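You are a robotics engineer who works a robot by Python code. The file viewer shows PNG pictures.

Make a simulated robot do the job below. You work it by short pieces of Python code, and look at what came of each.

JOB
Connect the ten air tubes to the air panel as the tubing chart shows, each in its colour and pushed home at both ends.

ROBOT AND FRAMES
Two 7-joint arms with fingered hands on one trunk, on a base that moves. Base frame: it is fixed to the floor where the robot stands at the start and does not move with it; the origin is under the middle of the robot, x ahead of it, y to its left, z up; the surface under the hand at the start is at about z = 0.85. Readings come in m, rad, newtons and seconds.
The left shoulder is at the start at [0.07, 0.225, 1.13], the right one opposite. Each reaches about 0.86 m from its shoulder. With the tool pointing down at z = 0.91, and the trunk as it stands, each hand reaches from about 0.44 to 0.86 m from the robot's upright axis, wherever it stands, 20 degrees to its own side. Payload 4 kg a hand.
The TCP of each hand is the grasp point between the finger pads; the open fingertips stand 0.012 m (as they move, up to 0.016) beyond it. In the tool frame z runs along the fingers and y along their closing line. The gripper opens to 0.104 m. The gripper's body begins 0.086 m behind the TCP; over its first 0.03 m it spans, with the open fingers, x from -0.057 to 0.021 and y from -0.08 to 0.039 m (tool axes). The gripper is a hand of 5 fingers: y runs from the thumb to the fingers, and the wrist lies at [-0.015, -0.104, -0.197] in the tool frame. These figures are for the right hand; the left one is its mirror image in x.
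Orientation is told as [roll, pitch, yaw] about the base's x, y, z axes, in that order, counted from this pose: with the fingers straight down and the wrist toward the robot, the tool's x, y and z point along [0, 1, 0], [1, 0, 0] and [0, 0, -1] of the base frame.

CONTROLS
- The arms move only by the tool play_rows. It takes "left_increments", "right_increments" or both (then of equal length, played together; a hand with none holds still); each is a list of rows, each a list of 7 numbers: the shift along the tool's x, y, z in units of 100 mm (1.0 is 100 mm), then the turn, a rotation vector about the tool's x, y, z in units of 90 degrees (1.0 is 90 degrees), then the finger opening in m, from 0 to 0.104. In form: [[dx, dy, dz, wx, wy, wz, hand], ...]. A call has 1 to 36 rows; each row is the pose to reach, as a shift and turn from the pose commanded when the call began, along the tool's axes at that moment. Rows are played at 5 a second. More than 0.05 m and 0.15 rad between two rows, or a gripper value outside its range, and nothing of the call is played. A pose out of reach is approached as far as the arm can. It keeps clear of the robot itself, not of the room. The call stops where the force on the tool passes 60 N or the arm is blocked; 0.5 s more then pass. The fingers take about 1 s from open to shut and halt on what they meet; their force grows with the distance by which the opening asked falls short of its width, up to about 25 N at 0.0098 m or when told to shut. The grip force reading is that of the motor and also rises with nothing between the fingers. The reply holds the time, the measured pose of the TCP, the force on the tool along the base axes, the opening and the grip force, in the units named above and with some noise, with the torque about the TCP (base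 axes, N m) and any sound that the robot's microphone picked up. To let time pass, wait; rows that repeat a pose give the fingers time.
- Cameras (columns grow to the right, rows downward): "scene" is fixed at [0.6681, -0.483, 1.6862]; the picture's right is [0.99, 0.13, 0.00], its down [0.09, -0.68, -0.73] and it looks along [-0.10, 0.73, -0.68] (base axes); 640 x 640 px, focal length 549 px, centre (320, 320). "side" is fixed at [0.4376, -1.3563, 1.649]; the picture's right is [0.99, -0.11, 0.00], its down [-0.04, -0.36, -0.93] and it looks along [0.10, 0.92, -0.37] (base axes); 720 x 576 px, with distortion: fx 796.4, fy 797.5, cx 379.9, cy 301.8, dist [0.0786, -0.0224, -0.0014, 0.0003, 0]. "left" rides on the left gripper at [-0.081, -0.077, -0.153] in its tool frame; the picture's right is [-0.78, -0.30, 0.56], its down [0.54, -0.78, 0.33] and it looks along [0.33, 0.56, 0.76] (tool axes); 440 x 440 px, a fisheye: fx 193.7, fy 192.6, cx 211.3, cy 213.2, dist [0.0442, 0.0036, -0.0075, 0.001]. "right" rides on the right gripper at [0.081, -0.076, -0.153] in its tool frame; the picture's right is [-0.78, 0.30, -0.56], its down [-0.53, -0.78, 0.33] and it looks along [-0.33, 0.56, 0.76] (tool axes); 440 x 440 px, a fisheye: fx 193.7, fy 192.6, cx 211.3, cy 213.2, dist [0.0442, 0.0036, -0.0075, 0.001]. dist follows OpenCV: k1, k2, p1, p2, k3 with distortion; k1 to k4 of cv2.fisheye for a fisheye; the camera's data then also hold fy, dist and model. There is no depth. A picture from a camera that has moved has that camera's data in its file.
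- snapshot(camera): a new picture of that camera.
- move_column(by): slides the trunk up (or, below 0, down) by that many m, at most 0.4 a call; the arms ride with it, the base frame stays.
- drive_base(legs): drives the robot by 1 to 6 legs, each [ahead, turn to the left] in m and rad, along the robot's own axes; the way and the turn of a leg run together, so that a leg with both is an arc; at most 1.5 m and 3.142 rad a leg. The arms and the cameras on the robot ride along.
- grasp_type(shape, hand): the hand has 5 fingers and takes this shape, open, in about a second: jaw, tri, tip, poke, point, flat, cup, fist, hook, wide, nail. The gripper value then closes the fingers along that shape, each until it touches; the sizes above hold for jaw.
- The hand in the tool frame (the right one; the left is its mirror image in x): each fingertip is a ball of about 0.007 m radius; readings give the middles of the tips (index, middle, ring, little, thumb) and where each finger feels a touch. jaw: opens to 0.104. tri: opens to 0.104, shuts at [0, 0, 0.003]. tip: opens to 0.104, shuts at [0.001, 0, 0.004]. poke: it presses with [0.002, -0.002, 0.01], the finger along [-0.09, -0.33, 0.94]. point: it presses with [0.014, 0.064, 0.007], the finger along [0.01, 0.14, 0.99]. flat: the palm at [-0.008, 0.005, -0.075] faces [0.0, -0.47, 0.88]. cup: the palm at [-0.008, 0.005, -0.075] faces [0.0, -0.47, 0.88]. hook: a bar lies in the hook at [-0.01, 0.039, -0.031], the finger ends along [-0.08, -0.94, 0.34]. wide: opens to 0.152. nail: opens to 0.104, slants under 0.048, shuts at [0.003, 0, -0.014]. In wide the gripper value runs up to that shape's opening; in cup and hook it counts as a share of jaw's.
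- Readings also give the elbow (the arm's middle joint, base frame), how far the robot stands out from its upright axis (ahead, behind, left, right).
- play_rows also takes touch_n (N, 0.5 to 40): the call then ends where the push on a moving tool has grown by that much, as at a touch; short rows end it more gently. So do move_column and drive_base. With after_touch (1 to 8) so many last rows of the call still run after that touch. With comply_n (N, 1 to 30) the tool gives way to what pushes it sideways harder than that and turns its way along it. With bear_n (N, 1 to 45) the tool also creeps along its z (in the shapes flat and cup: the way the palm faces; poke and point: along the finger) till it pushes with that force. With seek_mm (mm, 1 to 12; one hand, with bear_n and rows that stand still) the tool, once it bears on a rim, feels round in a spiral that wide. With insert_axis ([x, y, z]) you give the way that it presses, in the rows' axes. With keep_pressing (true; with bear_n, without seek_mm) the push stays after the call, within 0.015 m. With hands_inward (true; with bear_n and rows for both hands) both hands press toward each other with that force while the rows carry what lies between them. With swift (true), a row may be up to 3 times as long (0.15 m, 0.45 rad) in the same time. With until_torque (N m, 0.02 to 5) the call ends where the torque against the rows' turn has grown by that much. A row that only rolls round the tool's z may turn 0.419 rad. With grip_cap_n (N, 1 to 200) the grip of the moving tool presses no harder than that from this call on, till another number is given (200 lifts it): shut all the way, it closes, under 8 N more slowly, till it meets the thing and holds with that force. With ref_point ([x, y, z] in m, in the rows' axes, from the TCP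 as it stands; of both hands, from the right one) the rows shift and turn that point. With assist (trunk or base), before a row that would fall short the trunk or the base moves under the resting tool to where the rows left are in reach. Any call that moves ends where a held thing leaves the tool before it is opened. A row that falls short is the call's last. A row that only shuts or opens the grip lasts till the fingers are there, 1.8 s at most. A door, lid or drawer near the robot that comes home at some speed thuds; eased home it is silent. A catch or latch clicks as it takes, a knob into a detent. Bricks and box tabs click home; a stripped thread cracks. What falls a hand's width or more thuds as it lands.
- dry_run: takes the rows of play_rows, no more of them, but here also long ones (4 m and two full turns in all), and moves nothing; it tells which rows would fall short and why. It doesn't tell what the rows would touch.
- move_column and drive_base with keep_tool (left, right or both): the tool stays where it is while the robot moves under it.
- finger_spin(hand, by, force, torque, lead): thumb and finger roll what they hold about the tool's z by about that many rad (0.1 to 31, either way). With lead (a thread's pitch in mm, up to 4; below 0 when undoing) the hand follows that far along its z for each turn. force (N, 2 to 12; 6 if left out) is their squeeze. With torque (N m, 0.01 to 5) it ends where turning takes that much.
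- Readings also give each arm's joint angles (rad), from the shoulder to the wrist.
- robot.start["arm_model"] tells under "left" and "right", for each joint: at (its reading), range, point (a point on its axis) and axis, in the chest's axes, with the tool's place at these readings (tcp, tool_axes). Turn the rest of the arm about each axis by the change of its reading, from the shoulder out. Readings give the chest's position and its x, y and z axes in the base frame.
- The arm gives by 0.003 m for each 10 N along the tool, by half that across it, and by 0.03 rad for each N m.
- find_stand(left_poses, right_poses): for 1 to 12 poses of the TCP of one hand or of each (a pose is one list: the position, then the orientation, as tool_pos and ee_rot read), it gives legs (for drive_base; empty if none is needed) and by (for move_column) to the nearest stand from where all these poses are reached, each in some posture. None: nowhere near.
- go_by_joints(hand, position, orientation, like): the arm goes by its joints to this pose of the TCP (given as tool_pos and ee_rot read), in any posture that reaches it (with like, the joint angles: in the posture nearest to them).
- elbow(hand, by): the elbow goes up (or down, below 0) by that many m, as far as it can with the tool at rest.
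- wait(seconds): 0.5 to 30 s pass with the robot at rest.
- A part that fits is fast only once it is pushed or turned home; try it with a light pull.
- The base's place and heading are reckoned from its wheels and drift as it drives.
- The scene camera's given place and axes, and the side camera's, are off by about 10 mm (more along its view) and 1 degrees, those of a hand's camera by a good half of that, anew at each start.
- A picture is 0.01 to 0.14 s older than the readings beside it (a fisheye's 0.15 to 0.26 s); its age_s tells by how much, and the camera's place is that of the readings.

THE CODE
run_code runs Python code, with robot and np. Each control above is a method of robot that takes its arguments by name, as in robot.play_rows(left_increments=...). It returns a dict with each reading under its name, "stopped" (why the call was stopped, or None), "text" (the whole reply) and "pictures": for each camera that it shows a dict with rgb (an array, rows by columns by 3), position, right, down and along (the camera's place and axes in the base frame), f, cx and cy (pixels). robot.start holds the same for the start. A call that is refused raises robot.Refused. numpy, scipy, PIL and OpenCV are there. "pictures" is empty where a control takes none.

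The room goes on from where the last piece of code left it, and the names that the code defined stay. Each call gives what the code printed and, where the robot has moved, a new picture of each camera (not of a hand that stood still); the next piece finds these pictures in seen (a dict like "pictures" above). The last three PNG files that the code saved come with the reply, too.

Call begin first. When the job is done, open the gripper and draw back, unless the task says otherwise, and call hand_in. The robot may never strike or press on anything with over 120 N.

Request:
begin()

```text
The code runs in /workdir/runs/start0.
time: 0.0
left_tool_pos: [0.3628, 0.4685, 1.196]
left_ee_rot: [-0.001, -0.001, 0.001]
left_ft_force: [-0.9, 0.5, -0.7]
left_ft_torque: [-0.01, 0.0, 0.01]
left_finger_gap: 0.1039
left_grasp_force: 0.0
left_shape: jaw
left_fingertips: [[-0.0066, 0.0576, 0.0026], [0.0108, 0.0593, 0.0038], [0.0276, 0.0599, 0.0001], [0.0429, 0.0574, -0.0193], [0.0, -0.0595, 0.0027]]
left_joint angles: [-0.014, 1.574, 0.965, 1.866, 1.665, -1.862, 0.311]
left_elbow: [0.0801, 0.5546, 1.1468]
right_tool_pos: [0.4393, 0.0376, 1.2815]
right_ee_rot: [0.0, 0.0, 0.0]
right_ft_force: [0.1, -0.9, -0.2]
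right_ft_torque: [0.0, 0.01, 0.0]
right_finger_gap: 0.104
right_grasp_force: 0.1
right_shape: jaw
right_fingertips: [[0.0055, 0.0583, 0.0031], [-0.0103, 0.0586, 0.0041], [-0.0277, 0.059, 0.0002], [-0.0434, 0.0573, -0.019], [0.0004, -0.0587, 0.0024]]
right_joint angles: [2.262, 0.154, -1.258, 1.463, -1.56, 1.892, -1.824]
right_elbow: [0.3207, -0.2559, 1.3455]
trunk travel left (down, up): [-0.625, 0.315]
robot x, y, heading: [-0.0009, 0.0009, 0.0]
stands out: [0.516, 0.27, 0.615, 0.327]
chest position: [0.0009, -0.0005, 1.1306]
chest axes: [[1.0, 0.0, -0.0001], [0.0, 1.0, -0.0002], [0.0001, 0.0002, 1.0]]
at 0 s; pictures: scene, right, left, side
```

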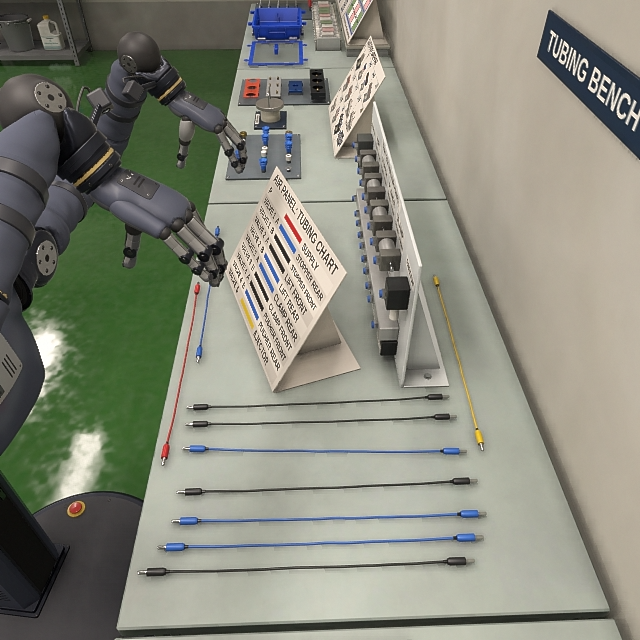

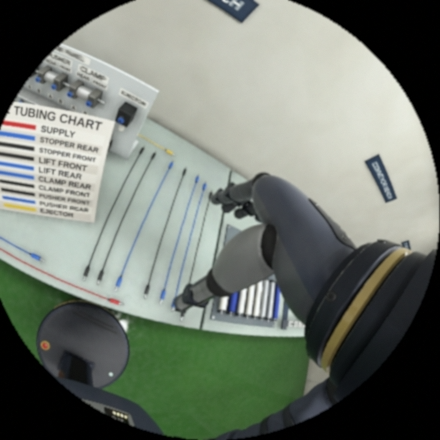

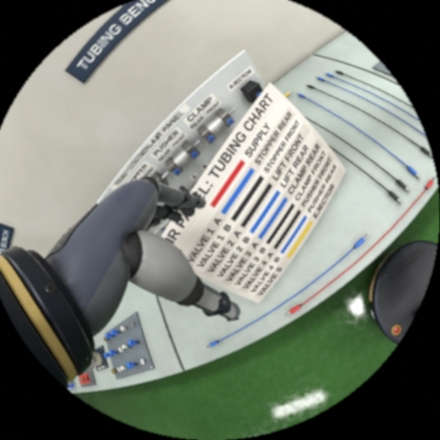

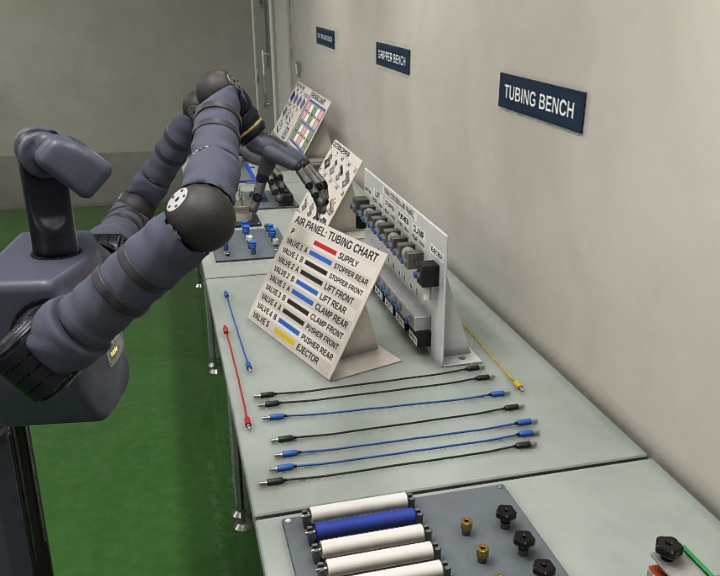

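```python
import cv2, json
from PIL import Image
print(robot.start.keys())
for k,v in robot.start['pictures'].items():
    print(k,{a:(b if a!='rgb' else b.shape) for a,b in v.items()})
print(robot.start['arm_model'])
def save(name,rgb,box=None,s=1):
    if box is not None:
        x0,y0,x1,y1=box
        rgb=rgb[y0:y1,x0:x1]
    im=cv2.resize(np.ascontiguousarray(rgb),None,fx=s,fy=s,interpolation=cv2.INTER_CUBIC)
    Image.fromarray(im).save(name)
P=robot.start['pictures']
save('a.png',P['scene']['rgb'],(200,100,480,420),4)
save('b.png',P['side']['rgb'],(220,150,540,420),4)
save('c.png',P['scene']['rgb'],(120,370,520,600),3)
print([m for m in dir(robot) if not m.startswith('_')])
```

```text
dict_keys(['stopped', 'text', 'time', 'left_tool_pos', 'left_ee_rot', 'left_ft_force', 'left_ft_torque', 'left_finger_gap', 'left_grasp_force', 'left_shape', 'left_fingertips', 'left_joint angles', 'left_elbow', 'right_tool_pos', 'right_ee_rot', 'right_ft_force', 'right_ft_torque', 'right_finger_gap', 'right_grasp_force', 'right_shape', 'right_fingertips', 'right_joint angles', 'right_elbow', 'trunk travel left (down, up)', 'robot x, y, heading', 'stands out', 'chest position', 'chest axes', 'pictures', 'arm_model'])
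scene {'position': array([ 0.6681, -0.483 ,  1.6862]), 'right': array([0.9915, 0.1299, 0.    ]), 'down': array([ 0.0885, -0.6757, -0.7319]), 'along': array([-0.0951,  0.7257, -0.6814]), 'f': 549.0, 'cx': 320.0, 'cy': 320.0, 'age_s': 0.033, 'rgb': (640, 640, 3)}
right {'position': array([0.3634, 0.1197, 1.4329]), 'right': array([ 0.2949, -0.7766,  0.5568]), 'down': array([-0.7774, -0.5338, -0.3328]), 'along': array([ 0.5556, -0.3347, -0.7611]), 'f': 193.7, 'cx': 211.3, 'cy': 213.2, 'fy': 192.6, 'dist': array([ 0.0442,  0.0036, -0.0075,  0.001 ]), 'model': 'fisheye', 'age_s': 0.199, 'rgb': (440, 440, 3)}
left {'position': array([0.2844, 0.3875, 1.3486]), 'right': array([-0.298 , -0.7759, -0.5559]), 'down': array([-0.776 ,  0.5361, -0.3324]), 'along': array([ 0.556 ,  0.3323, -0.7618]), 'f': 193.7, 'cx': 211.3, 'cy': 213.2, 'fy': 192.6, 'dist': array([ 0.0442,  0.0036, -0.0075,  0.001 ]), 'model': 'fisheye', 'age_s': 0.237, 'rgb': (440, 440, 3)}
side {'position': array([ 0.4376, -1.3563,  1.649 ]), 'right': array([ 0.9938, -0.1108,  0.    ]), 'down': array([-0.0406, -0.3645, -0.9303]), 'along': array([ 0.1031,  0.9246, -0.3667]), 'f': 796.4, 'cx': 379.9, 'cy': 301.8, 'fy': 797.5, 'dist': array([ 0.0786, -0.0224, -0.0014,  0.0003,  0.    ]), 'model': 'radial', 'age_s': 0.052, 'rgb': (576, 720, 3)}
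{'left': {'at': [-0.01484, 1.57411, 0.96587, 1.86611, 1.66504, -1.86157, 0.31102], 'range': [[-1.15192, 2.96706], [-0.40143, 2.56563], [-2.56563, 2.56563], [0.03491, 2.51327], [-2.86234, 2.86234], [-2.00713, 2.00713], [-3.00197, 3.00197]], 'point': [[0.0698, 0.1548, 0.0001], [0.0698, 0.2248, 0.0001], [0.0698, 0.3238, 0.0005], [0.0815, 0.5547, 0.0175], [0.14, 0.5447, 0.0995], [0.2571, 0.4828, 0.2635], [0.2902, 0.4828, 0.2196]], 'axis': [[0.0, -1.0, -0.0002], [0.9999, 0.0, -0.0146], [0.0, -1.0, -0.0035], [0.8142, 0.002, -0.5806], [-0.5555, 0.2937, -0.7779], [-0.2448, -0.9518, -0.1845], [-0.602, 0.0, 0.7985]], 'slides': [False, False, False, False, False, False, False], 'tcp': [0.3615, 0.4678, 0.0663], 'tool_axes': [[0.0005, 1.0, 0.0003], [1.0, -0.0005, 0.0002], [0.0002, 0.0003, -1.0]]}, 'right': {'at': [2.2616, 0.15411, -1.25856, 1.46276, -1.5598, 1.89281, -1.82422], 'range': [[-1.15192, 2.96706], [-0.40143, 2.56563], [-2.56563, 2.56563], [0.03491, 2.51327], [-2.86234, 2.86234], [-2.00713, 2.00713], [-3.00197, 3.00197]], 'point': [[0.0698, -0.1552, 0.0], [0.0698, -0.2252, 0.0], [0.1452, -0.2405, 0.0624], [0.3195, -0.2572, 0.2144], [0.3348, -0.1712, 0.2655], [0.3347, 0.0224, 0.349], [0.3678, 0.0224, 0.3051]], 'axis': [[0.0, -1.0, -0.0002], [0.6372, 0.0002, -0.7707], [0.7615, -0.1537, 0.6296], [-0.6428, -0.3037, 0.7033], [-0.0005, 0.9182, 0.3961], [-0.7731, 0.2509, -0.5826], [0.6019, 0.0002, -0.7986]], 'slides': [False, False, False, False, False, False, False], 'tcp': [0.4391, 0.0374, 0.1518], 'tool_axes': [[0.0, 1.0, 0.0002], [1.0, 0.0, 0.0001], [0.0001, 0.0002, -1.0]]}}
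['Refused', 'start']
at 0 s; pictures: a.png, b.png, c.png
```

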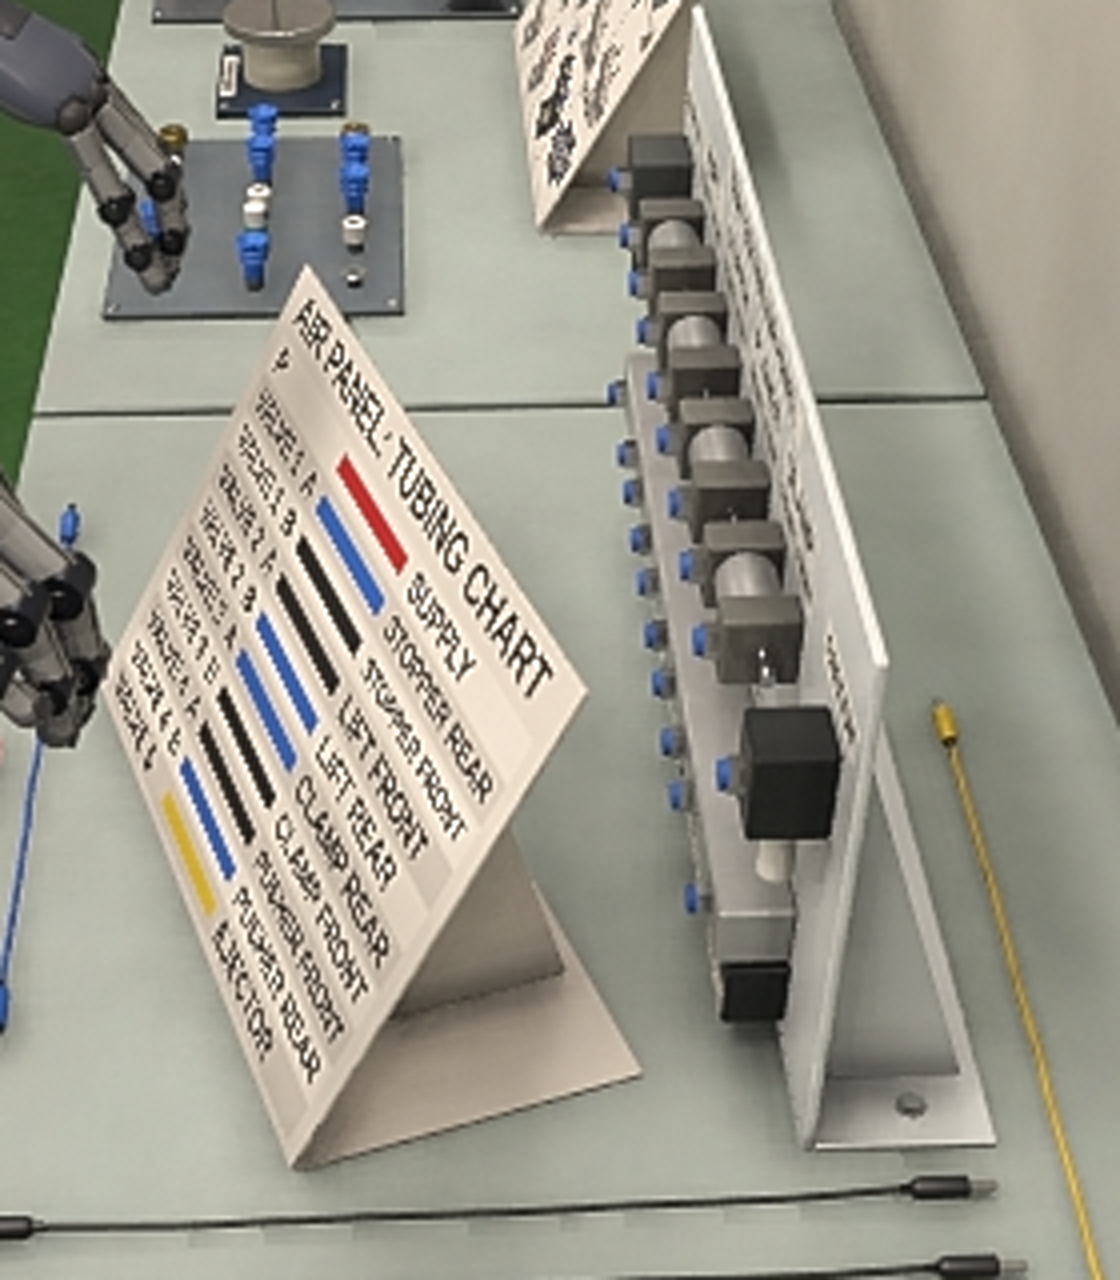

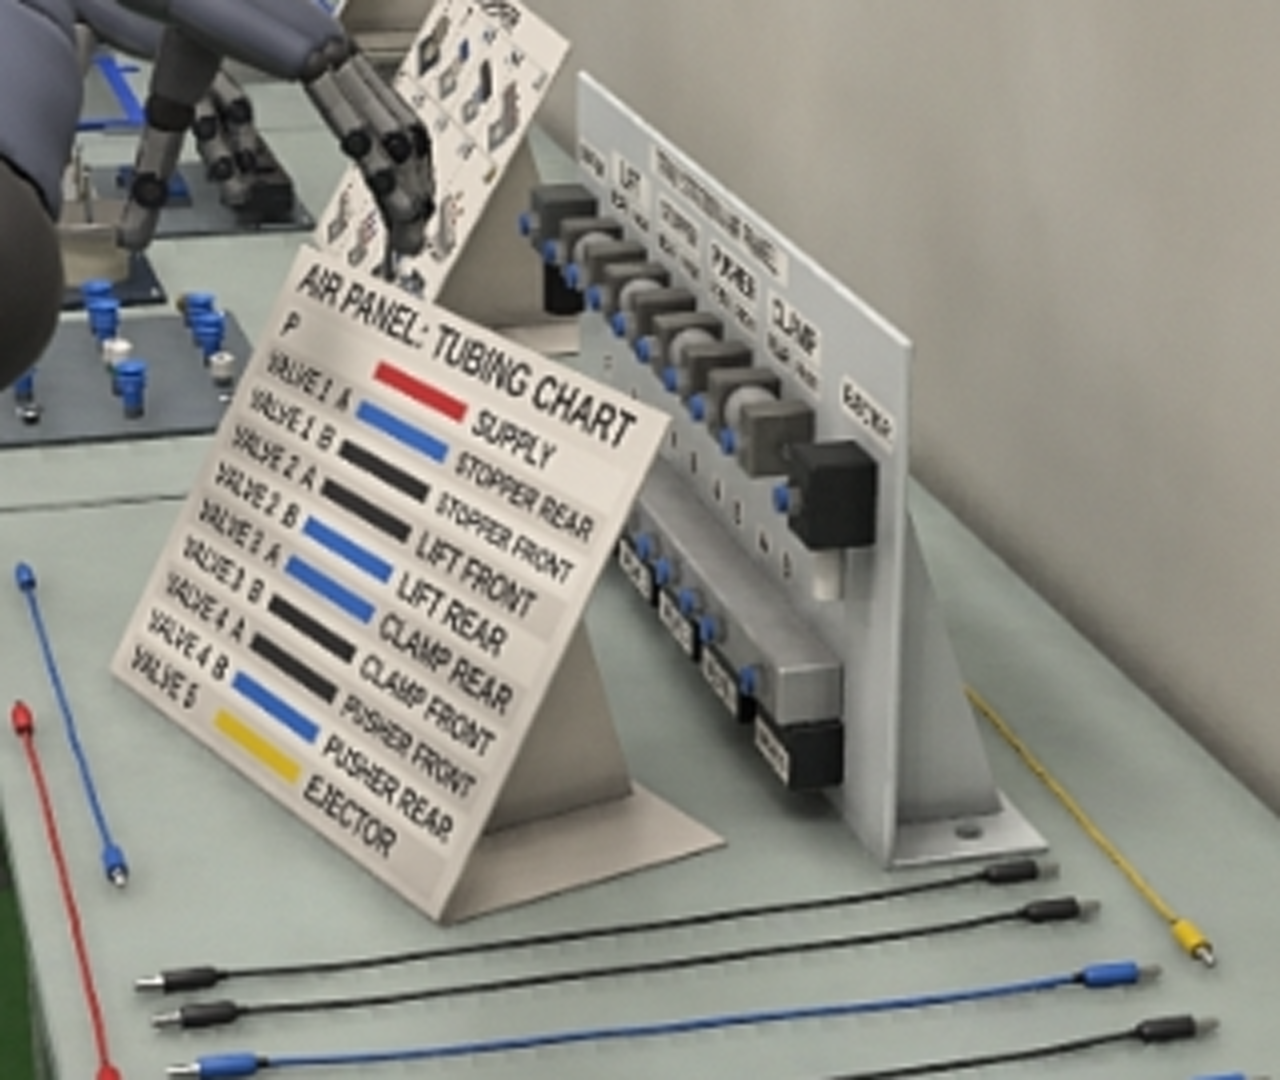

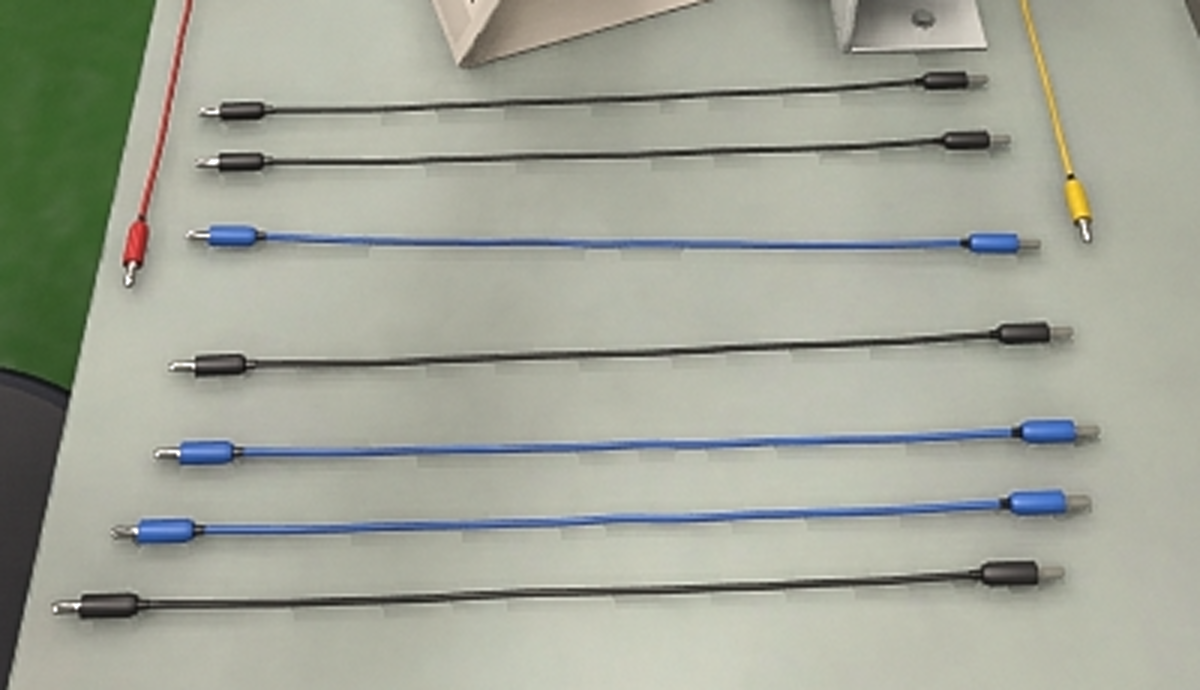

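```python
import time
from scipy.spatial.transform import Rotation as Rot
np.set_printoptions(precision=4,suppress=True,linewidth=160)
def camR(c): 
    R=np.array([c['right'],c['down'],c['along']],float).T
    u,s,vt=np.linalg.svd(R); return u@vt
def camK(c): return np.array([[c['f'],0,c['cx']],[0,c.get('fy',c['f']),c['cy']],[0,0,1.]])
def ray_c(c,uv):
    uv=np.array(uv,float).reshape(-1,1,2)
    m=c.get('model')
    if m=='fisheye':
        x=(uv[:,0,0]-c['cx'])/c['f']; y=(uv[:,0,1]-c['cy'])/c['fy']
        td=np.hypot(x,y); t=td.copy(); k=c['dist']
        for i in range(20):
            f=t*(1+k[0]*t**2+k[1]*t**4+k[2]*t**6+k[3]*t**8)-td
            df=1+3*k[0]*t**2+5*k[1]*t**4+7*k[2]*t**6+9*k[3]*t**8
            t=t-f/df
        s=np.sin(t)/np.maximum(td,1e-9)
        d=np.stack([x*s,y*s,np.cos(t)],1)
    else:
        D=np.array(c.get('dist',np.zeros(5)),float)
        p=cv2.undistortPoints(uv,camK(c),D)[:,0]
        d=np.c_[p,np.ones(len(p))]; d/=np.linalg.norm(d,axis=1)[:,None]
    return d
def ray(c,uv):
    d=ray_c(c,uv)@camR(c).T
    return d[0] if np.ndim(uv)==1 else d
def proj_c(c,Q):
    m=c.get('model')
    if m=='fisheye':
        r=np.hypot(Q[:,0],Q[:,1]); t=np.arctan2(r,Q[:,2]); k=c['dist']
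        td=t*(1+k[0]*t**2+k[1]*t**4+k[2]*t**6+k[3]*t**8)
        s=td/np.maximum(r,1e-12)
        uv=np.stack([c['cx']+c['f']*s*Q[:,0],c['cy']+c['fy']*s*Q[:,1]],1)
    else:
        D=np.array(c.get('dist',np.zeros(5)),float)
        uv=cv2.projectPoints(Q.reshape(-1,1,3).astype(float),np.zeros(3),np.zeros(3),camK(c),D)[0][:,0]
    return uv
def proj(c,X):
    X=np.array(X,float); Q=(X.reshape(-1,3)-c['position'])@camR(c)
    uv=proj_c(c,Q)
    return uv[0] if X.ndim==1 else uv
def tri(obs):
    A=np.zeros((3,3)); b=np.zeros(3)
    for c,uv in obs:
        d=ray(c,uv); M=np.eye(3)-np.outer(d,d); A+=M; b+=M@c['position']
    X=np.linalg.solve(A,b)
    return X,[np.round(proj(c,X)-np.array(uv),1) for c,uv in obs]
def onplane(c,uv,z,axis=2):
    d=ray(c,uv); t=(z-c['position'][axis])/d[...,axis]
    return c['position']+d*np.array(t)[...,None]
S=P['scene'];D=P['side']
def A(x,y): return (200+(x+.5)/4-.5,100+(y+.5)/4-.5)
def B(x,y): return (220+(x+.5)/4-.5,150+(y+.5)/4-.5)
pts={'chart TL':(A(306,264),B(303,245)),'chart TR':(A(588,690),B(672,412)),'chart BR':(A(295,1168),B(441,921)),'chart BL':(A(102,682),B(110,668)),
'chart foot':(A(641,1075),B(724,843)),'panel TL':(A(697,8),B(582,72)),'panel TR':(A(880,665),B(908,345)),'panel BR':(A(808,1147),B(888,866)),'foot':(A(995,1142),B(1047,848)),
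'ejector':(A(722,775),B(781,497)),'supply':(A(614,180),B(525,224)),'v5':(A(690,899),B(747,680)),'v4b':(A(676,795),B(707,628)),'clamp f':(A(698,640),B(727,439))}
for k,(a,b) in pts.items(): print(k,*tri([(S,a),(D,b)]))
def C(x,y): return (120+(x+.5)/3-.5,370+(y+.5)/3-.5)
for a,b in [((240,110),(945,80)),((240,162),(966,140)),((232,236),(994,243)),((220,365),(1024,333)),((205,453),(1048,431)),((165,531),(1038,502)),((108,605),(1010,573))]:
    print(onplane(S,C(*a),0.856),onplane(S,C(*b),0.856))
for uv in [(165,453),(197,288),(199,352),(217,231),(479,437),(436,281)]: print(onplane(S,uv,0.856))
```

```text
chart TL [0.4412 0.5534 1.1405] [array([0.6, 0.6]), array([-0.5, -0.4])]
chart TR [0.6243 0.2166 1.1369] [array([2.8, 1.7]), array([-2.3, -1. ])]
chart BR [0.4962 0.1729 0.8699] [array([2. , 1.2]), array([-1.9, -0.8])]
chart BL [0.3105 0.5157 0.882 ] [array([0.4, 0.4]), array([-0.4, -0.3])]
chart foot [0.6577 0.2543 0.8685] [array([3.1, 1.5]), array([-2.9, -0.9])]
panel TL [0.6307 0.767  1.1989] [array([1.5, 1.4]), array([-1.4, -1. ])]
panel TR [0.74   0.1954 1.1759] [array([5.4, 2.4]), array([-4.2, -1.1])]
panel BR [0.7433 0.2203 0.866 ] [array([4.2, 1.8]), array([-3.8, -0.8])]
foot [0.8356 0.2376 0.8634] [array([5.2, 1.8]), array([-4.6, -0.6])]
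ejector [0.6835 0.2367 1.0809] [array([3.9, 2. ]), array([-3.3, -1.1])]
supply [0.5893 0.7556 1.0989] [array([1.7, 1.4]), array([-1.6, -1.1])]
v5 [0.6751 0.2981 0.9496] [array([3.6, 1.8]), array([-3.3, -1.1])]
v4b [0.6626 0.3712 0.9527] [array([3.1, 1.6]), array([-2.8, -1. ])]
clamp f [0.6672 0.3258 1.0847] [array([3.3, 1.8]), array([-2.8, -1.1])]
[0.357 0.133 0.856] [0.7999 0.2154 0.856 ]
[0.3686 0.094  0.856 ] [0.8118 0.1689 0.856 ]
[0.3793 0.0416 0.856 ] [0.8258 0.0952 0.856 ]
[ 0.3972 -0.0407  0.856 ] [0.84   0.0373 0.856 ]
[ 0.4046 -0.0915  0.856 ] [ 0.8495 -0.0207  0.856 ]
[ 0.3971 -0.135   0.856 ] [ 0.8417 -0.0613  0.856 ]
[ 0.3811 -0.1747  0.856 ] [ 0.8254 -0.1005  0.856 ]
[0.3263 0.0249 0.856 ]
[0.2491 0.4735 0.856 ]
[0.3144 0.2711 0.856 ]
[0.2322 0.7132 0.856 ]
[0.8772 0.131  0.856 ]
[0.8107 0.5737 0.856 ]
at 0 s; pictures: none, as the robot has not moved
```

```python
R0=np.array([[0,1,0],[1,0,0],[0,0,-1.]])
def e2R(e): return Rot.from_euler('xyz',e).as_matrix()@R0
def R2e(R): return Rot.from_matrix(R@R0.T).as_euler('xyz')
ST={'r':robot.start}
def upd(r):
    if 'left_tool_pos' in r: ST['r']=r
    return r
def pose(h,r=None):
    r=r or ST['r']; return np.array(r[h+'_tool_pos'],float),e2R(r[h+'_ee_rot'])
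def gap(h): return ST['r'][h+'_finger_gap']
G={'left':0.104,'right':0.104}
def brief(h,r=None):
    r=r or ST['r']
    print(h,'t',r['time'],'pos',np.array(r[h+'_tool_pos']),'rot',np.round(np.degrees(r[h+'_ee_rot']),1),'F',r[h+'_ft_force'],'gap',r[h+'_finger_gap'],'gf',r[h+'_grasp_force'],'stopped:',r['stopped'])
def mkrows(p0,Ra,wps,g0,step=0.04,astep=0.13):
    rows=[];p,R,g=p0,Ra,g0
    for (p1,R1,g1) in wps:
        p1=np.array(p1,float)
        if R1 is None:R1=R
        if g1 is None:g1=g
        rv=Rot.from_matrix(R.T@R1).as_rotvec()
        n=max(1,int(np.ceil(max(np.linalg.norm(p1-p)/step,np.linalg.norm(rv)/astep))))
        for i in range(1,n+1):
            s=i/n; pi=p+(p1-p)*s; Ri=R@Rot.from_rotvec(rv*s).as_matrix()
            rows.append(list(Ra.T@(pi-p0)*10)+list(Rot.from_matrix(Ra.T@Ri).as_rotvec()/(np.pi/2))+[float(g1)])
        p,R,g=p1,R1,g1
    return [[float(x) for x in r] for r in rows]
def move(h,p=None,R=None,g=None,step=0.04,astep=0.13,quiet=False,**kw):
    p0,Ra=pose(h)
    if p is None:p=p0
    if R is None:R=Ra
    if g is not None:G[h]=g
    rows=mkrows(p0,Ra,[(p,R,G[h])],G[h],step,astep)
    assert len(rows)<=36,len(rows)
    r=upd(robot.play_rows(**{h+'_increments':rows},**kw))
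    if not quiet or r['stopped']: brief(h)
    return r
def dry(h,wps):
    p0,Ra=pose(h)
    rows=mkrows(p0,Ra,[(p,R,G[h]) for p,R in wps],G[h],0.1,0.3)
    r=robot.dry_run(**{h+'_increments':rows})
    return r['text']
def snap(cam):
    r=robot.snapshot(camera=cam); upd(r); return r['pictures'][cam]
for h in ['left','right']:
    p,R=pose(h); c=P[h]
    print(h,R.T@(c['position']-p)); print(R.T@camR(c))
p,R=pose('left')
r=move('left',p+[0,0,0.14])
print(r['text']); print(r['pictures'].keys())
```

```text
left [-0.0811 -0.0783 -0.1526]
[[-0.7751  0.5372  0.3325]
 [-0.2993 -0.7757  0.5556]
 [ 0.5564  0.3311  0.7621]]
right [ 0.0821 -0.0759 -0.1514]
[[-0.7766 -0.5338 -0.3347]
 [ 0.2949 -0.7774  0.5556]
 [-0.5568  0.3328  0.7611]]
left t 1.4 pos [0.3584 0.4696 1.3377] rot [-0.1  0.  -0.1] F [-0.1, -0.6, -0.1] gap 0.1039 gf 0.0 stopped: None
time: 1.4
left_tool_pos: [0.3584, 0.4696, 1.3377]
left_ee_rot: [-0.001, 0.0, -0.001]
left_ft_force: [-0.1, -0.6, -0.1]
left_ft_torque: [0.02, 0.0, 0.01]
left_finger_gap: 0.1039
left_grasp_force: 0.0
left_shape: jaw
left_fingertips: [[-0.0066, 0.0576, 0.0026], [0.0108, 0.0593, 0.0038], [0.0276, 0.0599, 0.0001], [0.0429, 0.0574, -0.0193], [0.0, -0.0595, 0.0027]]
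left_joint angles: [-0.01, 1.986, 0.977, 1.408, 1.862, -1.885, 0.192]
left_elbow: [0.084, 0.5187, 1.2783]
right_tool_pos: [0.4398, 0.0389, 1.2818]
right_ee_rot: [0.0, 0.0, 0.0]
right_ft_force: [-0.5, -0.1, 0.7]
right_ft_torque: [0.01, 0.02, -0.02]
right_finger_gap: 0.104
right_grasp_force: 0.0
right_shape: jaw
right_fingertips: [[0.0055, 0.0583, 0.0031], [-0.0103, 0.0586, 0.0041], [-0.0277, 0.059, 0.0002], [-0.0434, 0.0573, -0.019], [0.0004, -0.0587, 0.0024]]
right_joint angles: [2.262, 0.154, -1.258, 1.463, -1.56, 1.892, -1.824]
right_elbow: [0.3207, -0.2559, 1.3455]
left joints allow a turn about the tool's z of: [1.047, -1.571]
trunk travel left (down, up): [-0.625, 0.315]
robot x, y, heading: [-0.0009, 0.0009, 0.0]
stands out: [0.516, 0.27, 0.589, 0.326]
chest position: [0.0009, -0.0003, 1.1306]
chest axes: [[1.0, 0.0, -0.0002], [0.0, 1.0, -0.0005], [0.0002, 0.0005, 1.0]]
dict_keys([])
at 1 s; pictures: scene, left, side
```

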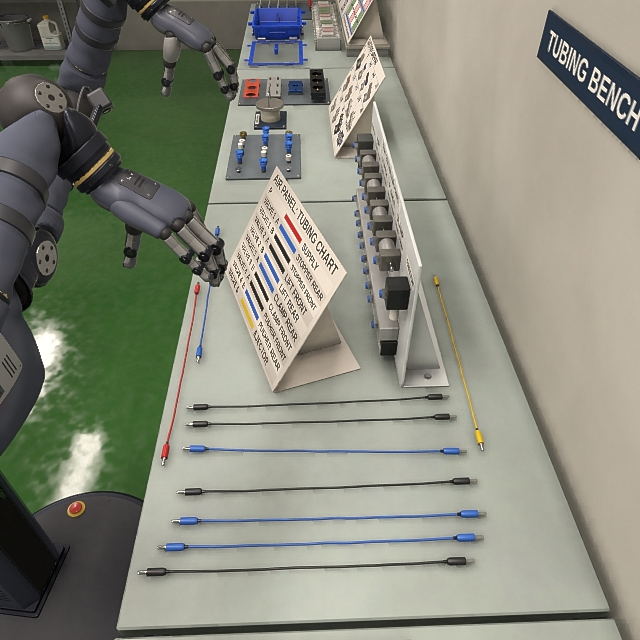

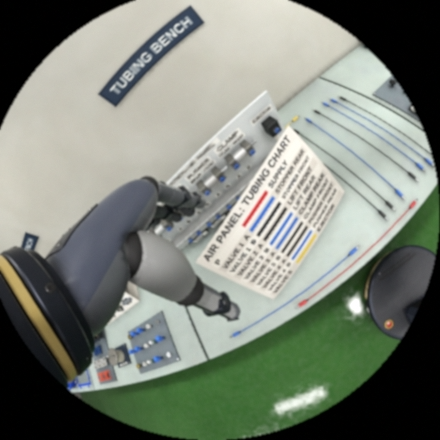

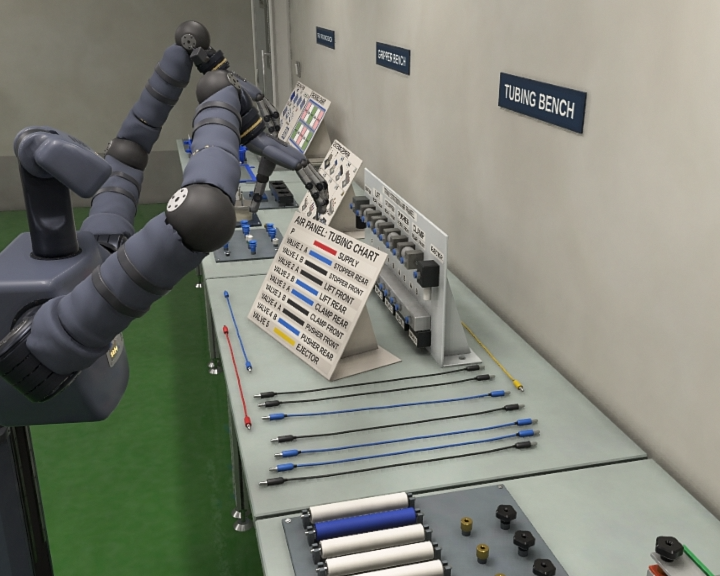

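```python
AM=robot.start['arm_model']
def rotm(a,t):
    a=a/np.linalg.norm(a);K=np.array([[0,-a[2],a[1]],[a[2],0,-a[0]],[-a[1],a[0],0]])
    return np.eye(3)+np.sin(t)*K+(1-np.cos(t))*K@K
MD={}
for h in AM:
    m=AM[h]; Rt=np.array(m['tool_axes']).T; u,s,vt=np.linalg.svd(Rt)
    MD[h]=dict(at=np.array(m['at']),rg=np.array(m['range']),pt=np.array(m['point']),ax=np.array([np.array(a)/np.linalg.norm(a) for a in m['axis']]),tcp=np.array(m['tcp']),R=u@vt)
def chest(r=None):
    r=r or ST['r']; R=np.array(r['chest axes']).T; u,s,vt=np.linalg.svd(R); return np.array(r['chest position']),u@vt
def fk(h,q,ch=None,full=False):
    m=MD[h]; t,R=ch if ch is not None else chest()
    t=t.copy();R=R.copy(); pts=[];axs=[]
    for i in range(7):
        pts.append(R@m['pt'][i]+t); axs.append(R@m['ax'][i])
        Ri=rotm(m['ax'][i],q[i]-m['at'][i]); t=t+R@(m['pt'][i]-Ri@m['pt'][i]); R=R@Ri
    p=R@m['tcp']+t; Rt=R@m['R']
    return (p,Rt,np.array(pts),np.array(axs)) if full else (p,Rt)
def joints(h): return np.array(ST['r'][h+'_joint angles'])
for h in AM:
    p,R=fk(h,joints(h)); p1,R1=pose(h); print(h,p,p1,np.degrees(R2e(R)))
r=robot.snapshot(camera='left'); print(r.keys()); print(r['text'])
L=[]
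for i in range(8):
    r=upd(robot.wait(seconds=0.5)); L.append(list(r['left_tool_pos'])+list(r['left_ee_rot'])+list(fk('left',joints('left'))[0])+list(r['chest position'])+list(r['robot x, y, heading']))
print(np.array(L)); print(np.std(L,0))
print(r['text'])
```

```text
left [0.3596 0.4678 1.3374] [0.3584 0.4696 1.3377] [-0.0054  0.0425  0.0157]
right [0.4399 0.0375 1.2826] [0.4398 0.0389 1.2818] [ 0.0378 -0.0484  0.0472]
dict_keys(['stopped', 'text', 'taken', 'pictures'])
taken
[[ 0.3584  0.4693  1.3377 -0.001  -0.001   0.001   0.3593  0.4675  1.3372  0.0009 -0.0006  1.1306 -0.0009  0.0009  0.    ]
 [ 0.3586  0.4694  1.3376 -0.001  -0.001   0.001   0.3592  0.4678  1.3375  0.0008 -0.0006  1.1306 -0.0009  0.0009  0.    ]
 [ 0.3586  0.4694  1.3375 -0.001  -0.001   0.001   0.3594  0.4678  1.3371  0.0008 -0.0006  1.1306 -0.0009  0.0009  0.    ]
 [ 0.3586  0.4695  1.3375 -0.001  -0.001   0.001   0.3594  0.4678  1.3371  0.0008 -0.0006  1.1306 -0.0009  0.0009  0.    ]
 [ 0.3585  0.4695  1.3375 -0.001  -0.001   0.001   0.3594  0.4678  1.3371  0.0008 -0.0006  1.1306 -0.0009  0.0009  0.    ]
 [ 0.3585  0.4695  1.3375 -0.001  -0.001   0.001   0.3594  0.4678  1.3371  0.0008 -0.0006  1.1306 -0.0009  0.0009  0.    ]
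 [ 0.3585  0.4695  1.3375 -0.001  -0.001   0.001   0.3594  0.4678  1.3371  0.0008 -0.0006  1.1306 -0.0009  0.0009  0.    ]
 [ 0.3585  0.4695  1.3375 -0.001  -0.001   0.001   0.3594  0.4678  1.3371  0.0008 -0.0006  1.1306 -0.0009  0.0009  0.    ]]
[0.0001 0.0001 0.0001 0.     0.     0.     0.0001 0.0001 0.0001 0.     0.     0.     0.     0.     0.    ]
time: 5.5
left_tool_pos: [0.3585, 0.4695, 1.3375]
left_ee_rot: [-0.001, -0.001, 0.001]
left_ft_force: [0.6, -0.4, -0.1]
left_mean force: [-0.03, -0.32, 0.44]
left_ft_torque: [0.02, 0.03, 0.0]
left_finger_gap: 0.1037
left_grasp_force: 0.1
left_shape: jaw
left_fingertips: [[-0.0066, 0.0576, 0.0026], [0.0108, 0.0593, 0.0038], [0.0276, 0.0599, 0.0001], [0.0429, 0.0574, -0.0193], [0.0, -0.0595, 0.0027]]
left_joint angles: [-0.01, 1.984, 0.977, 1.408, 1.862, -1.885, 0.192]
left_elbow: [0.0809, 0.5225, 1.275]
right_tool_pos: [0.4397, 0.0386, 1.2819]
right_ee_rot: [0.0, 0.0, 0.0]
right_ft_force: [-0.7, 0.0, 0.1]
right_mean force: [0.06, 0.21, -0.01]
right_ft_torque: [-0.01, 0.0, 0.0]
right_finger_gap: 0.104
right_grasp_force: 0.0
right_shape: jaw
right_fingertips: [[0.0055, 0.0583, 0.0031], [-0.0103, 0.0586, 0.0041], [-0.0277, 0.059, 0.0002], [-0.0434, 0.0573, -0.019], [0.0004, -0.0587, 0.0024]]
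right_joint angles: [2.262, 0.154, -1.258, 1.463, -1.56, 1.892, -1.824]
right_elbow: [0.3207, -0.2559, 1.3455]
trunk travel left (down, up): [-0.625, 0.315]
robot x, y, heading: [-0.0009, 0.0009, 0.0]
stands out: [0.516, 0.27, 0.589, 0.326]
chest position: [0.0008, -0.0006, 1.1306]
chest axes: [[1.0, 0.0, -0.0001], [0.0, 1.0, -0.0002], [0.0001, 0.0002, 1.0]]
at 5 s; pictures: scene, side
```

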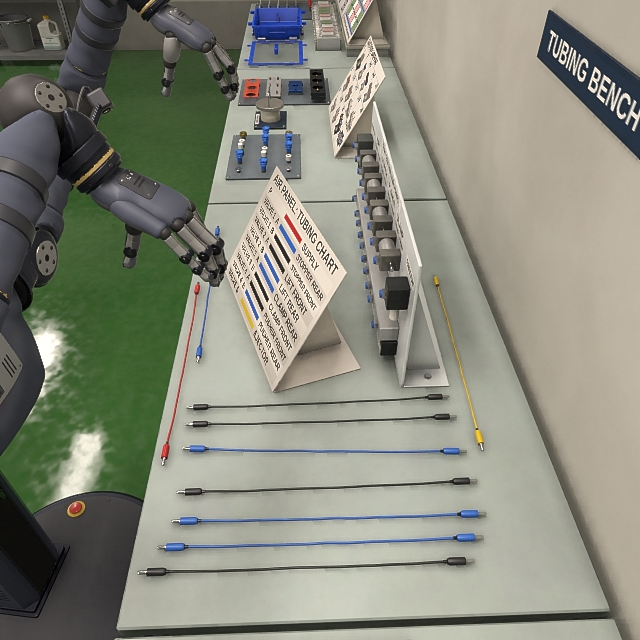

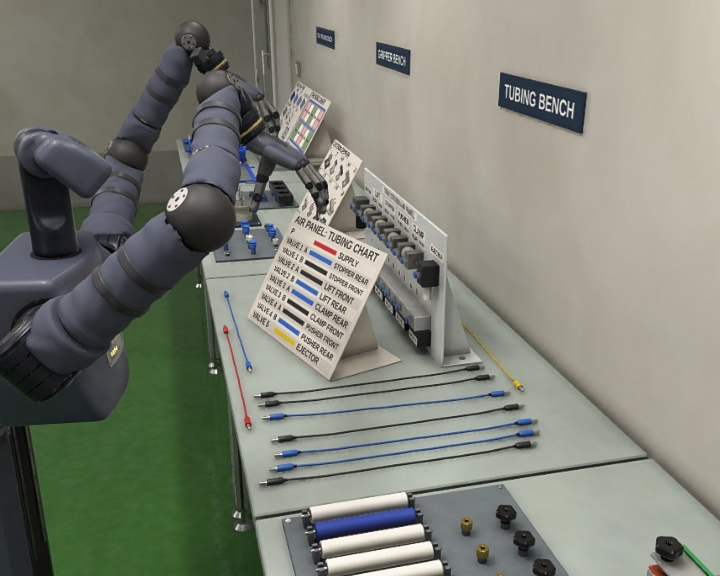

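```python
def E(r,p,y): return e2R(np.radians([r,p,y]))
VIEWS=[]
def shot(h,store=True):
    c=dict(robot.snapshot(camera=h)['pictures'][h])
    if h in('left','right'):
        c['tp'],c['tR']=pose(h); c['q']=joints(h); c['ch']=chest(); c['tips']=np.array(ST['r'][h+'_fingertips'])
    c['name']=h; c['base']=ST['r']['robot x, y, heading']
    if store: VIEWS.append(c)
    return c
def virt(c,target,fov=60,size=900,up=(0,0,1),h=None):
    z=np.array(target,float)-c['position']; z/=np.linalg.norm(z)
    x=np.cross(z,up); x/=np.linalg.norm(x); y=np.cross(z,x)
    W=size;H=h or size
    f=W/2/np.tan(np.radians(fov/2))
    v=dict(position=c['position'],right=x,down=y,along=z,f=f,cx=(W-1)/2,cy=(H-1)/2)
    u,w=np.meshgrid(np.arange(W),np.arange(H))
    d=((u-v['cx'])/f)[...,None]*x+((w-v['cy'])/f)[...,None]*y+z
    uv=proj_c(c,d.reshape(-1,3)@camR(c)).reshape(H,W,2).astype(np.float32)
    v['rgb']=cv2.remap(c['rgb'],uv[...,0],uv[...,1],cv2.INTER_CUBIC)
    return v
print(dry('left',[((0.55,0.42,1.30),E(0,-30,0))]))
```

```text
every row is in reach
left fingertips at the last pose, as now bent (base frame): [[0.605, 0.412, 1.325], [0.606, 0.429, 1.324], [0.605, 0.446, 1.328], [0.593, 0.461, 1.343], [0.503, 0.418, 1.267]]
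at 5 s; pictures: scene, side
```

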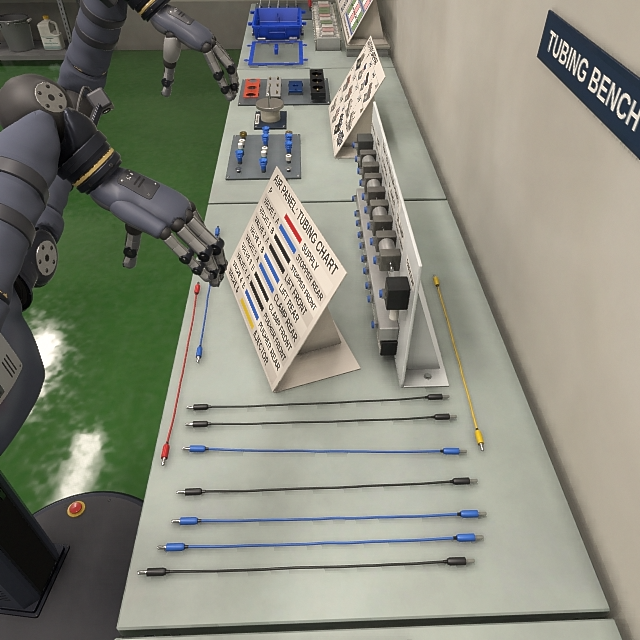

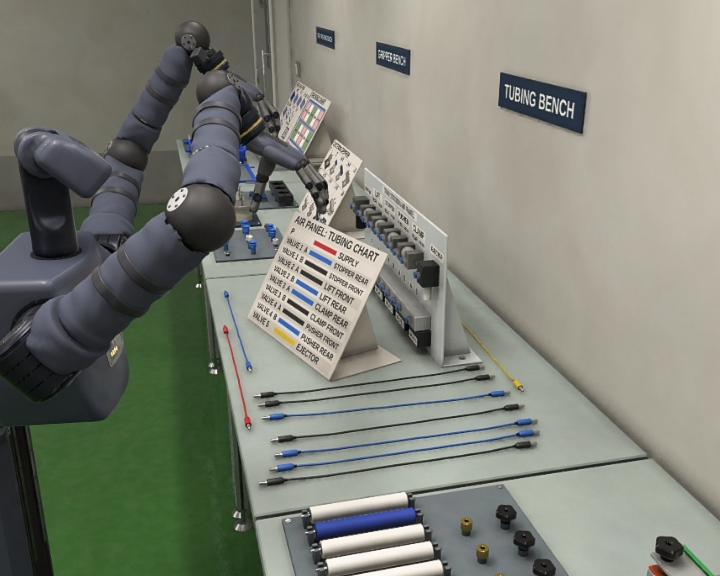

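```python
shot('left');shot('right');shot('scene');shot('side')
move('left',(0.60,0.55,1.30),E(0,-40,0))
upd(robot.wait(seconds=0.5))
c=shot('left')
v=virt(c,(0.66,0.5,1.02),fov=100,size=1100,h=800)
save('a.png',v['rgb'])
```

```text
left t 7.3 pos [0.6017 0.5489 1.299 ] rot [  0.2 -39.8   0. ] F [0.3, -0.1, 0.0] gap 0.1037 gf 0.0 stopped: None
at 8 s; pictures: scene, left, side, a.png
```

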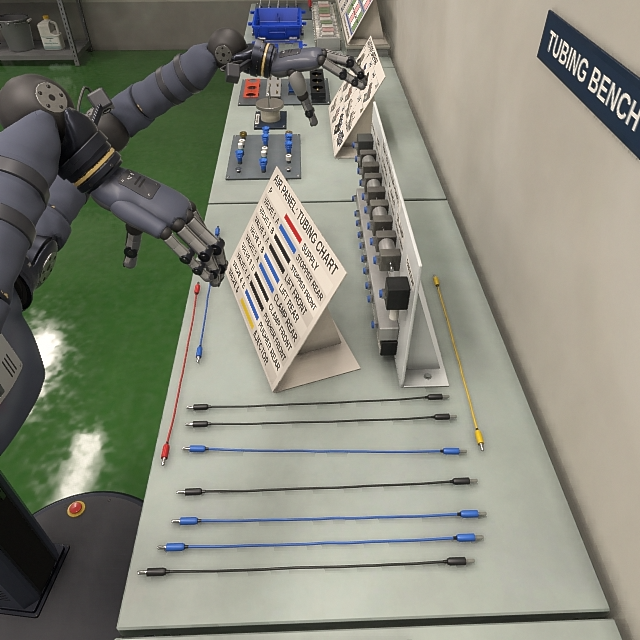

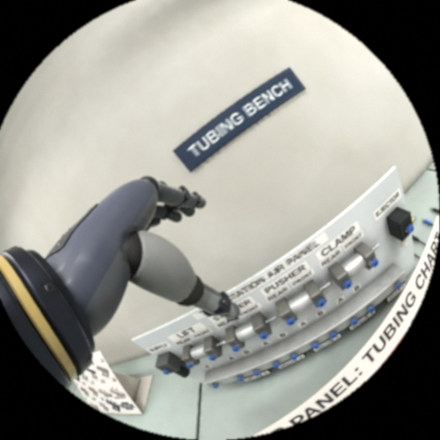

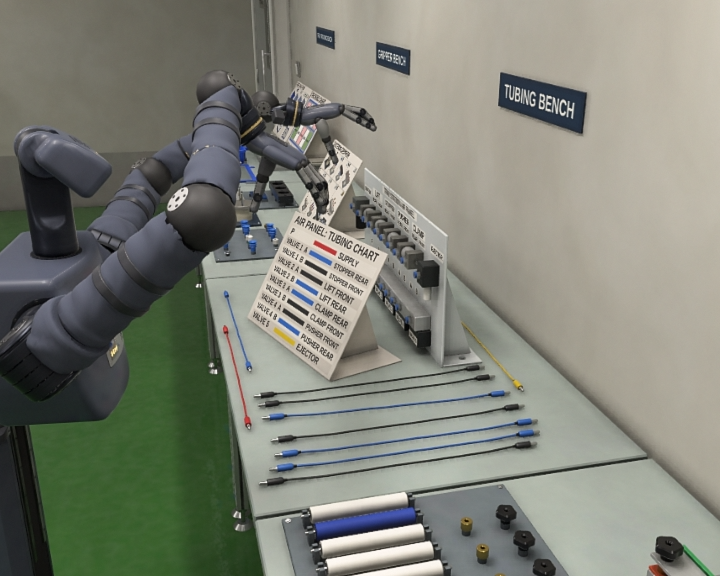

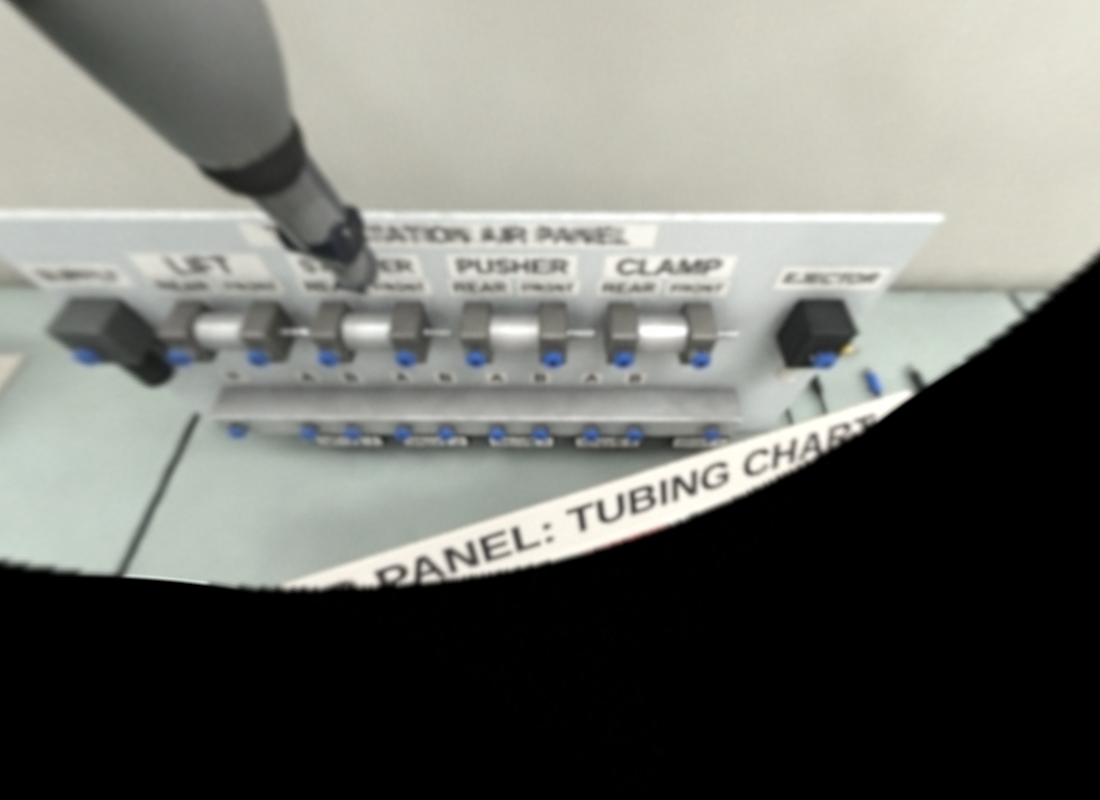

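```python
def look(h,p,R):
    move(h,p,R); upd(robot.wait(seconds=0.5)); return shot(h)
for p,R in [((0.58,0.62,1.27),E(0,-10,-10)),((0.55,0.45,1.27),E(-20,0,-30)),((0.42,0.42,1.30),E(0,0,-60))]:
    print(dry('left',[(p,R)]))
for p,R in [((0.55,-0.1,1.12),E(0,0,0)),((0.5,-0.05,1.1),E(0,0,45)),((0.6,0.0,1.15),E(30,0,60))]:
    print(dry('right',[(p,R)]))
```

```text
left hand would fall short: row 2 (row 2: the arm is stretched; short by 0.01 m and 0.07 rad; the last pose is in reach with the trunk moved by 0.05 m; with assist the robot looks for a place from which the rows are in reach)
left fingertips at the last pose, as now bent (base frame): [[0.638, 0.604, 1.276], [0.642, 0.62, 1.275], [0.645, 0.637, 1.279], [0.642, 0.653, 1.298], [0.525, 0.63, 1.257]]
every row is in reach
left fingertips at the last pose, as now bent (base frame): [[0.598, 0.415, 1.269], [0.607, 0.428, 1.262], [0.617, 0.442, 1.26], [0.624, 0.462, 1.272], [0.5, 0.479, 1.268]]
every row is in reach
left fingertips at the last pose, as now bent (base frame): [[0.445, 0.367, 1.297], [0.46, 0.375, 1.296], [0.476, 0.382, 1.3], [0.487, 0.392, 1.319], [0.392, 0.471, 1.297]]
every row is in reach
right fingertips at the last pose, as now bent (base frame): [[0.607, -0.095, 1.117], [0.608, -0.112, 1.116], [0.608, -0.129, 1.12], [0.606, -0.144, 1.139], [0.49, -0.101, 1.118]]
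every row is in reach
right fingertips at the last pose, as now bent (base frame): [[0.536, -0.006, 1.097], [0.549, -0.017, 1.096], [0.561, -0.029, 1.1], [0.57, -0.041, 1.119], [0.458, -0.093, 1.098]]
right hand would fall short: row 4 (row 4: joint 7 at its end (1 is at the shoulder); short by 0.025 m and 0.157 rad; another posture of the arm reaches the last pose; with assist the robot looks for a place from which the rows are in reach)
right fingertips at the last pose, as now bent (base frame): [[0.622, 0.053, 1.15], [0.635, 0.046, 1.141], [0.65, 0.038, 1.136], [0.668, 0.025, 1.145], [0.569, -0.052, 1.148]]
at 8 s; pictures: scene, side
```

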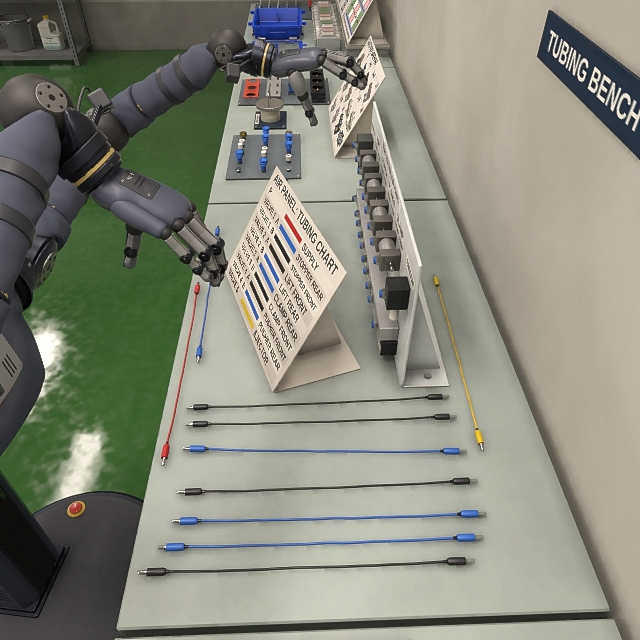

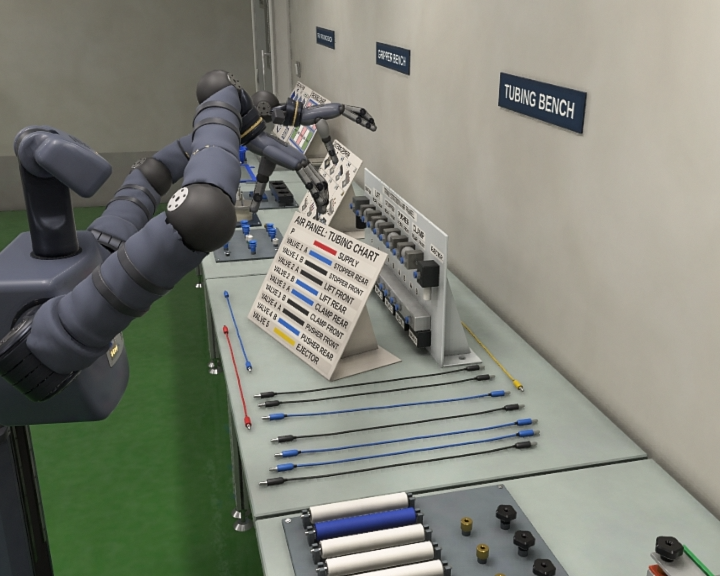

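```python
look('left',(0.56,0.60,1.26),E(0,-20,-10))
look('left',(0.55,0.45,1.27),E(-20,0,-30))
look('left',(0.42,0.42,1.30),E(0,0,-60))
look('left',(0.36,0.47,1.28),E(0,0,0))
look('right',(0.55,-0.1,1.12),E(0,0,0))
look('right',(0.5,-0.05,1.1),E(0,0,45))
look('right',(0.62,0.05,1.05),E(0,-15,45))
look('right',(0.45,0.0,1.0),E(0,0,10))
def mosaic(ims,n=3):
    ims=list(ims)
    while len(ims)%n: ims.append(np.zeros_like(ims[0]))
    return np.vstack([np.hstack(ims[i:i+n]) for i in range(0,len(ims),n)])
save('a.png',mosaic([v['rgb'] for v in VIEWS[5:]],3))
print(len(VIEWS))
```

```text
left t 9.0 pos [0.5627 0.6    1.2586] rot [ -0.1 -19.8 -10.3] F [-0.4, -0.7, 0.3] gap 0.1037 gf 0.1 stopped: None
left t 10.9 pos [0.5504 0.45   1.2677] rot [-19.8   0.2 -30.1] F [1.0, -0.9, -0.3] gap 0.1037 gf 0.0 stopped: None
left t 12.8 pos [0.4184 0.4204 1.3017] rot [  0.3  -0.6 -60.2] F [-0.4, 0.9, -0.1] gap 0.1037 gf 0.1 stopped: None
left t 15.6 pos [0.3584 0.4705 1.2787] rot [0.1 0.  0.3] F [-0.7, 0.4, 0.2] gap 0.1037 gf 0.0 stopped: None
right t 18.6 pos [ 0.5515 -0.1025  1.1177] rot [0. 0. 0.] F [0.7, 0.1, 0.6] gap 0.1036 gf 0.1 stopped: None
right t 21.6 pos [ 0.4983 -0.0474  1.1021] rot [ 0.1  0.1 45. ] F [-0.9, -0.1, -0.1] gap 0.1036 gf 0.0 stopped: None
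right t 23.7 pos [0.6184 0.0496 1.0493] rot [ -0.3 -15.   45.1] F [-0.6, 0.6, -0.4] gap 0.1036 gf 0.0 stopped: None
right t 25.7 pos [ 0.4497 -0.0016  1.0016] rot [ 0.3 -0.1  9.8] F [0.4, 0.2, -0.3] gap 0.1036 gf 0.2 stopped: None
13
at 26 s; pictures: scene, right, left, side, a.png
```

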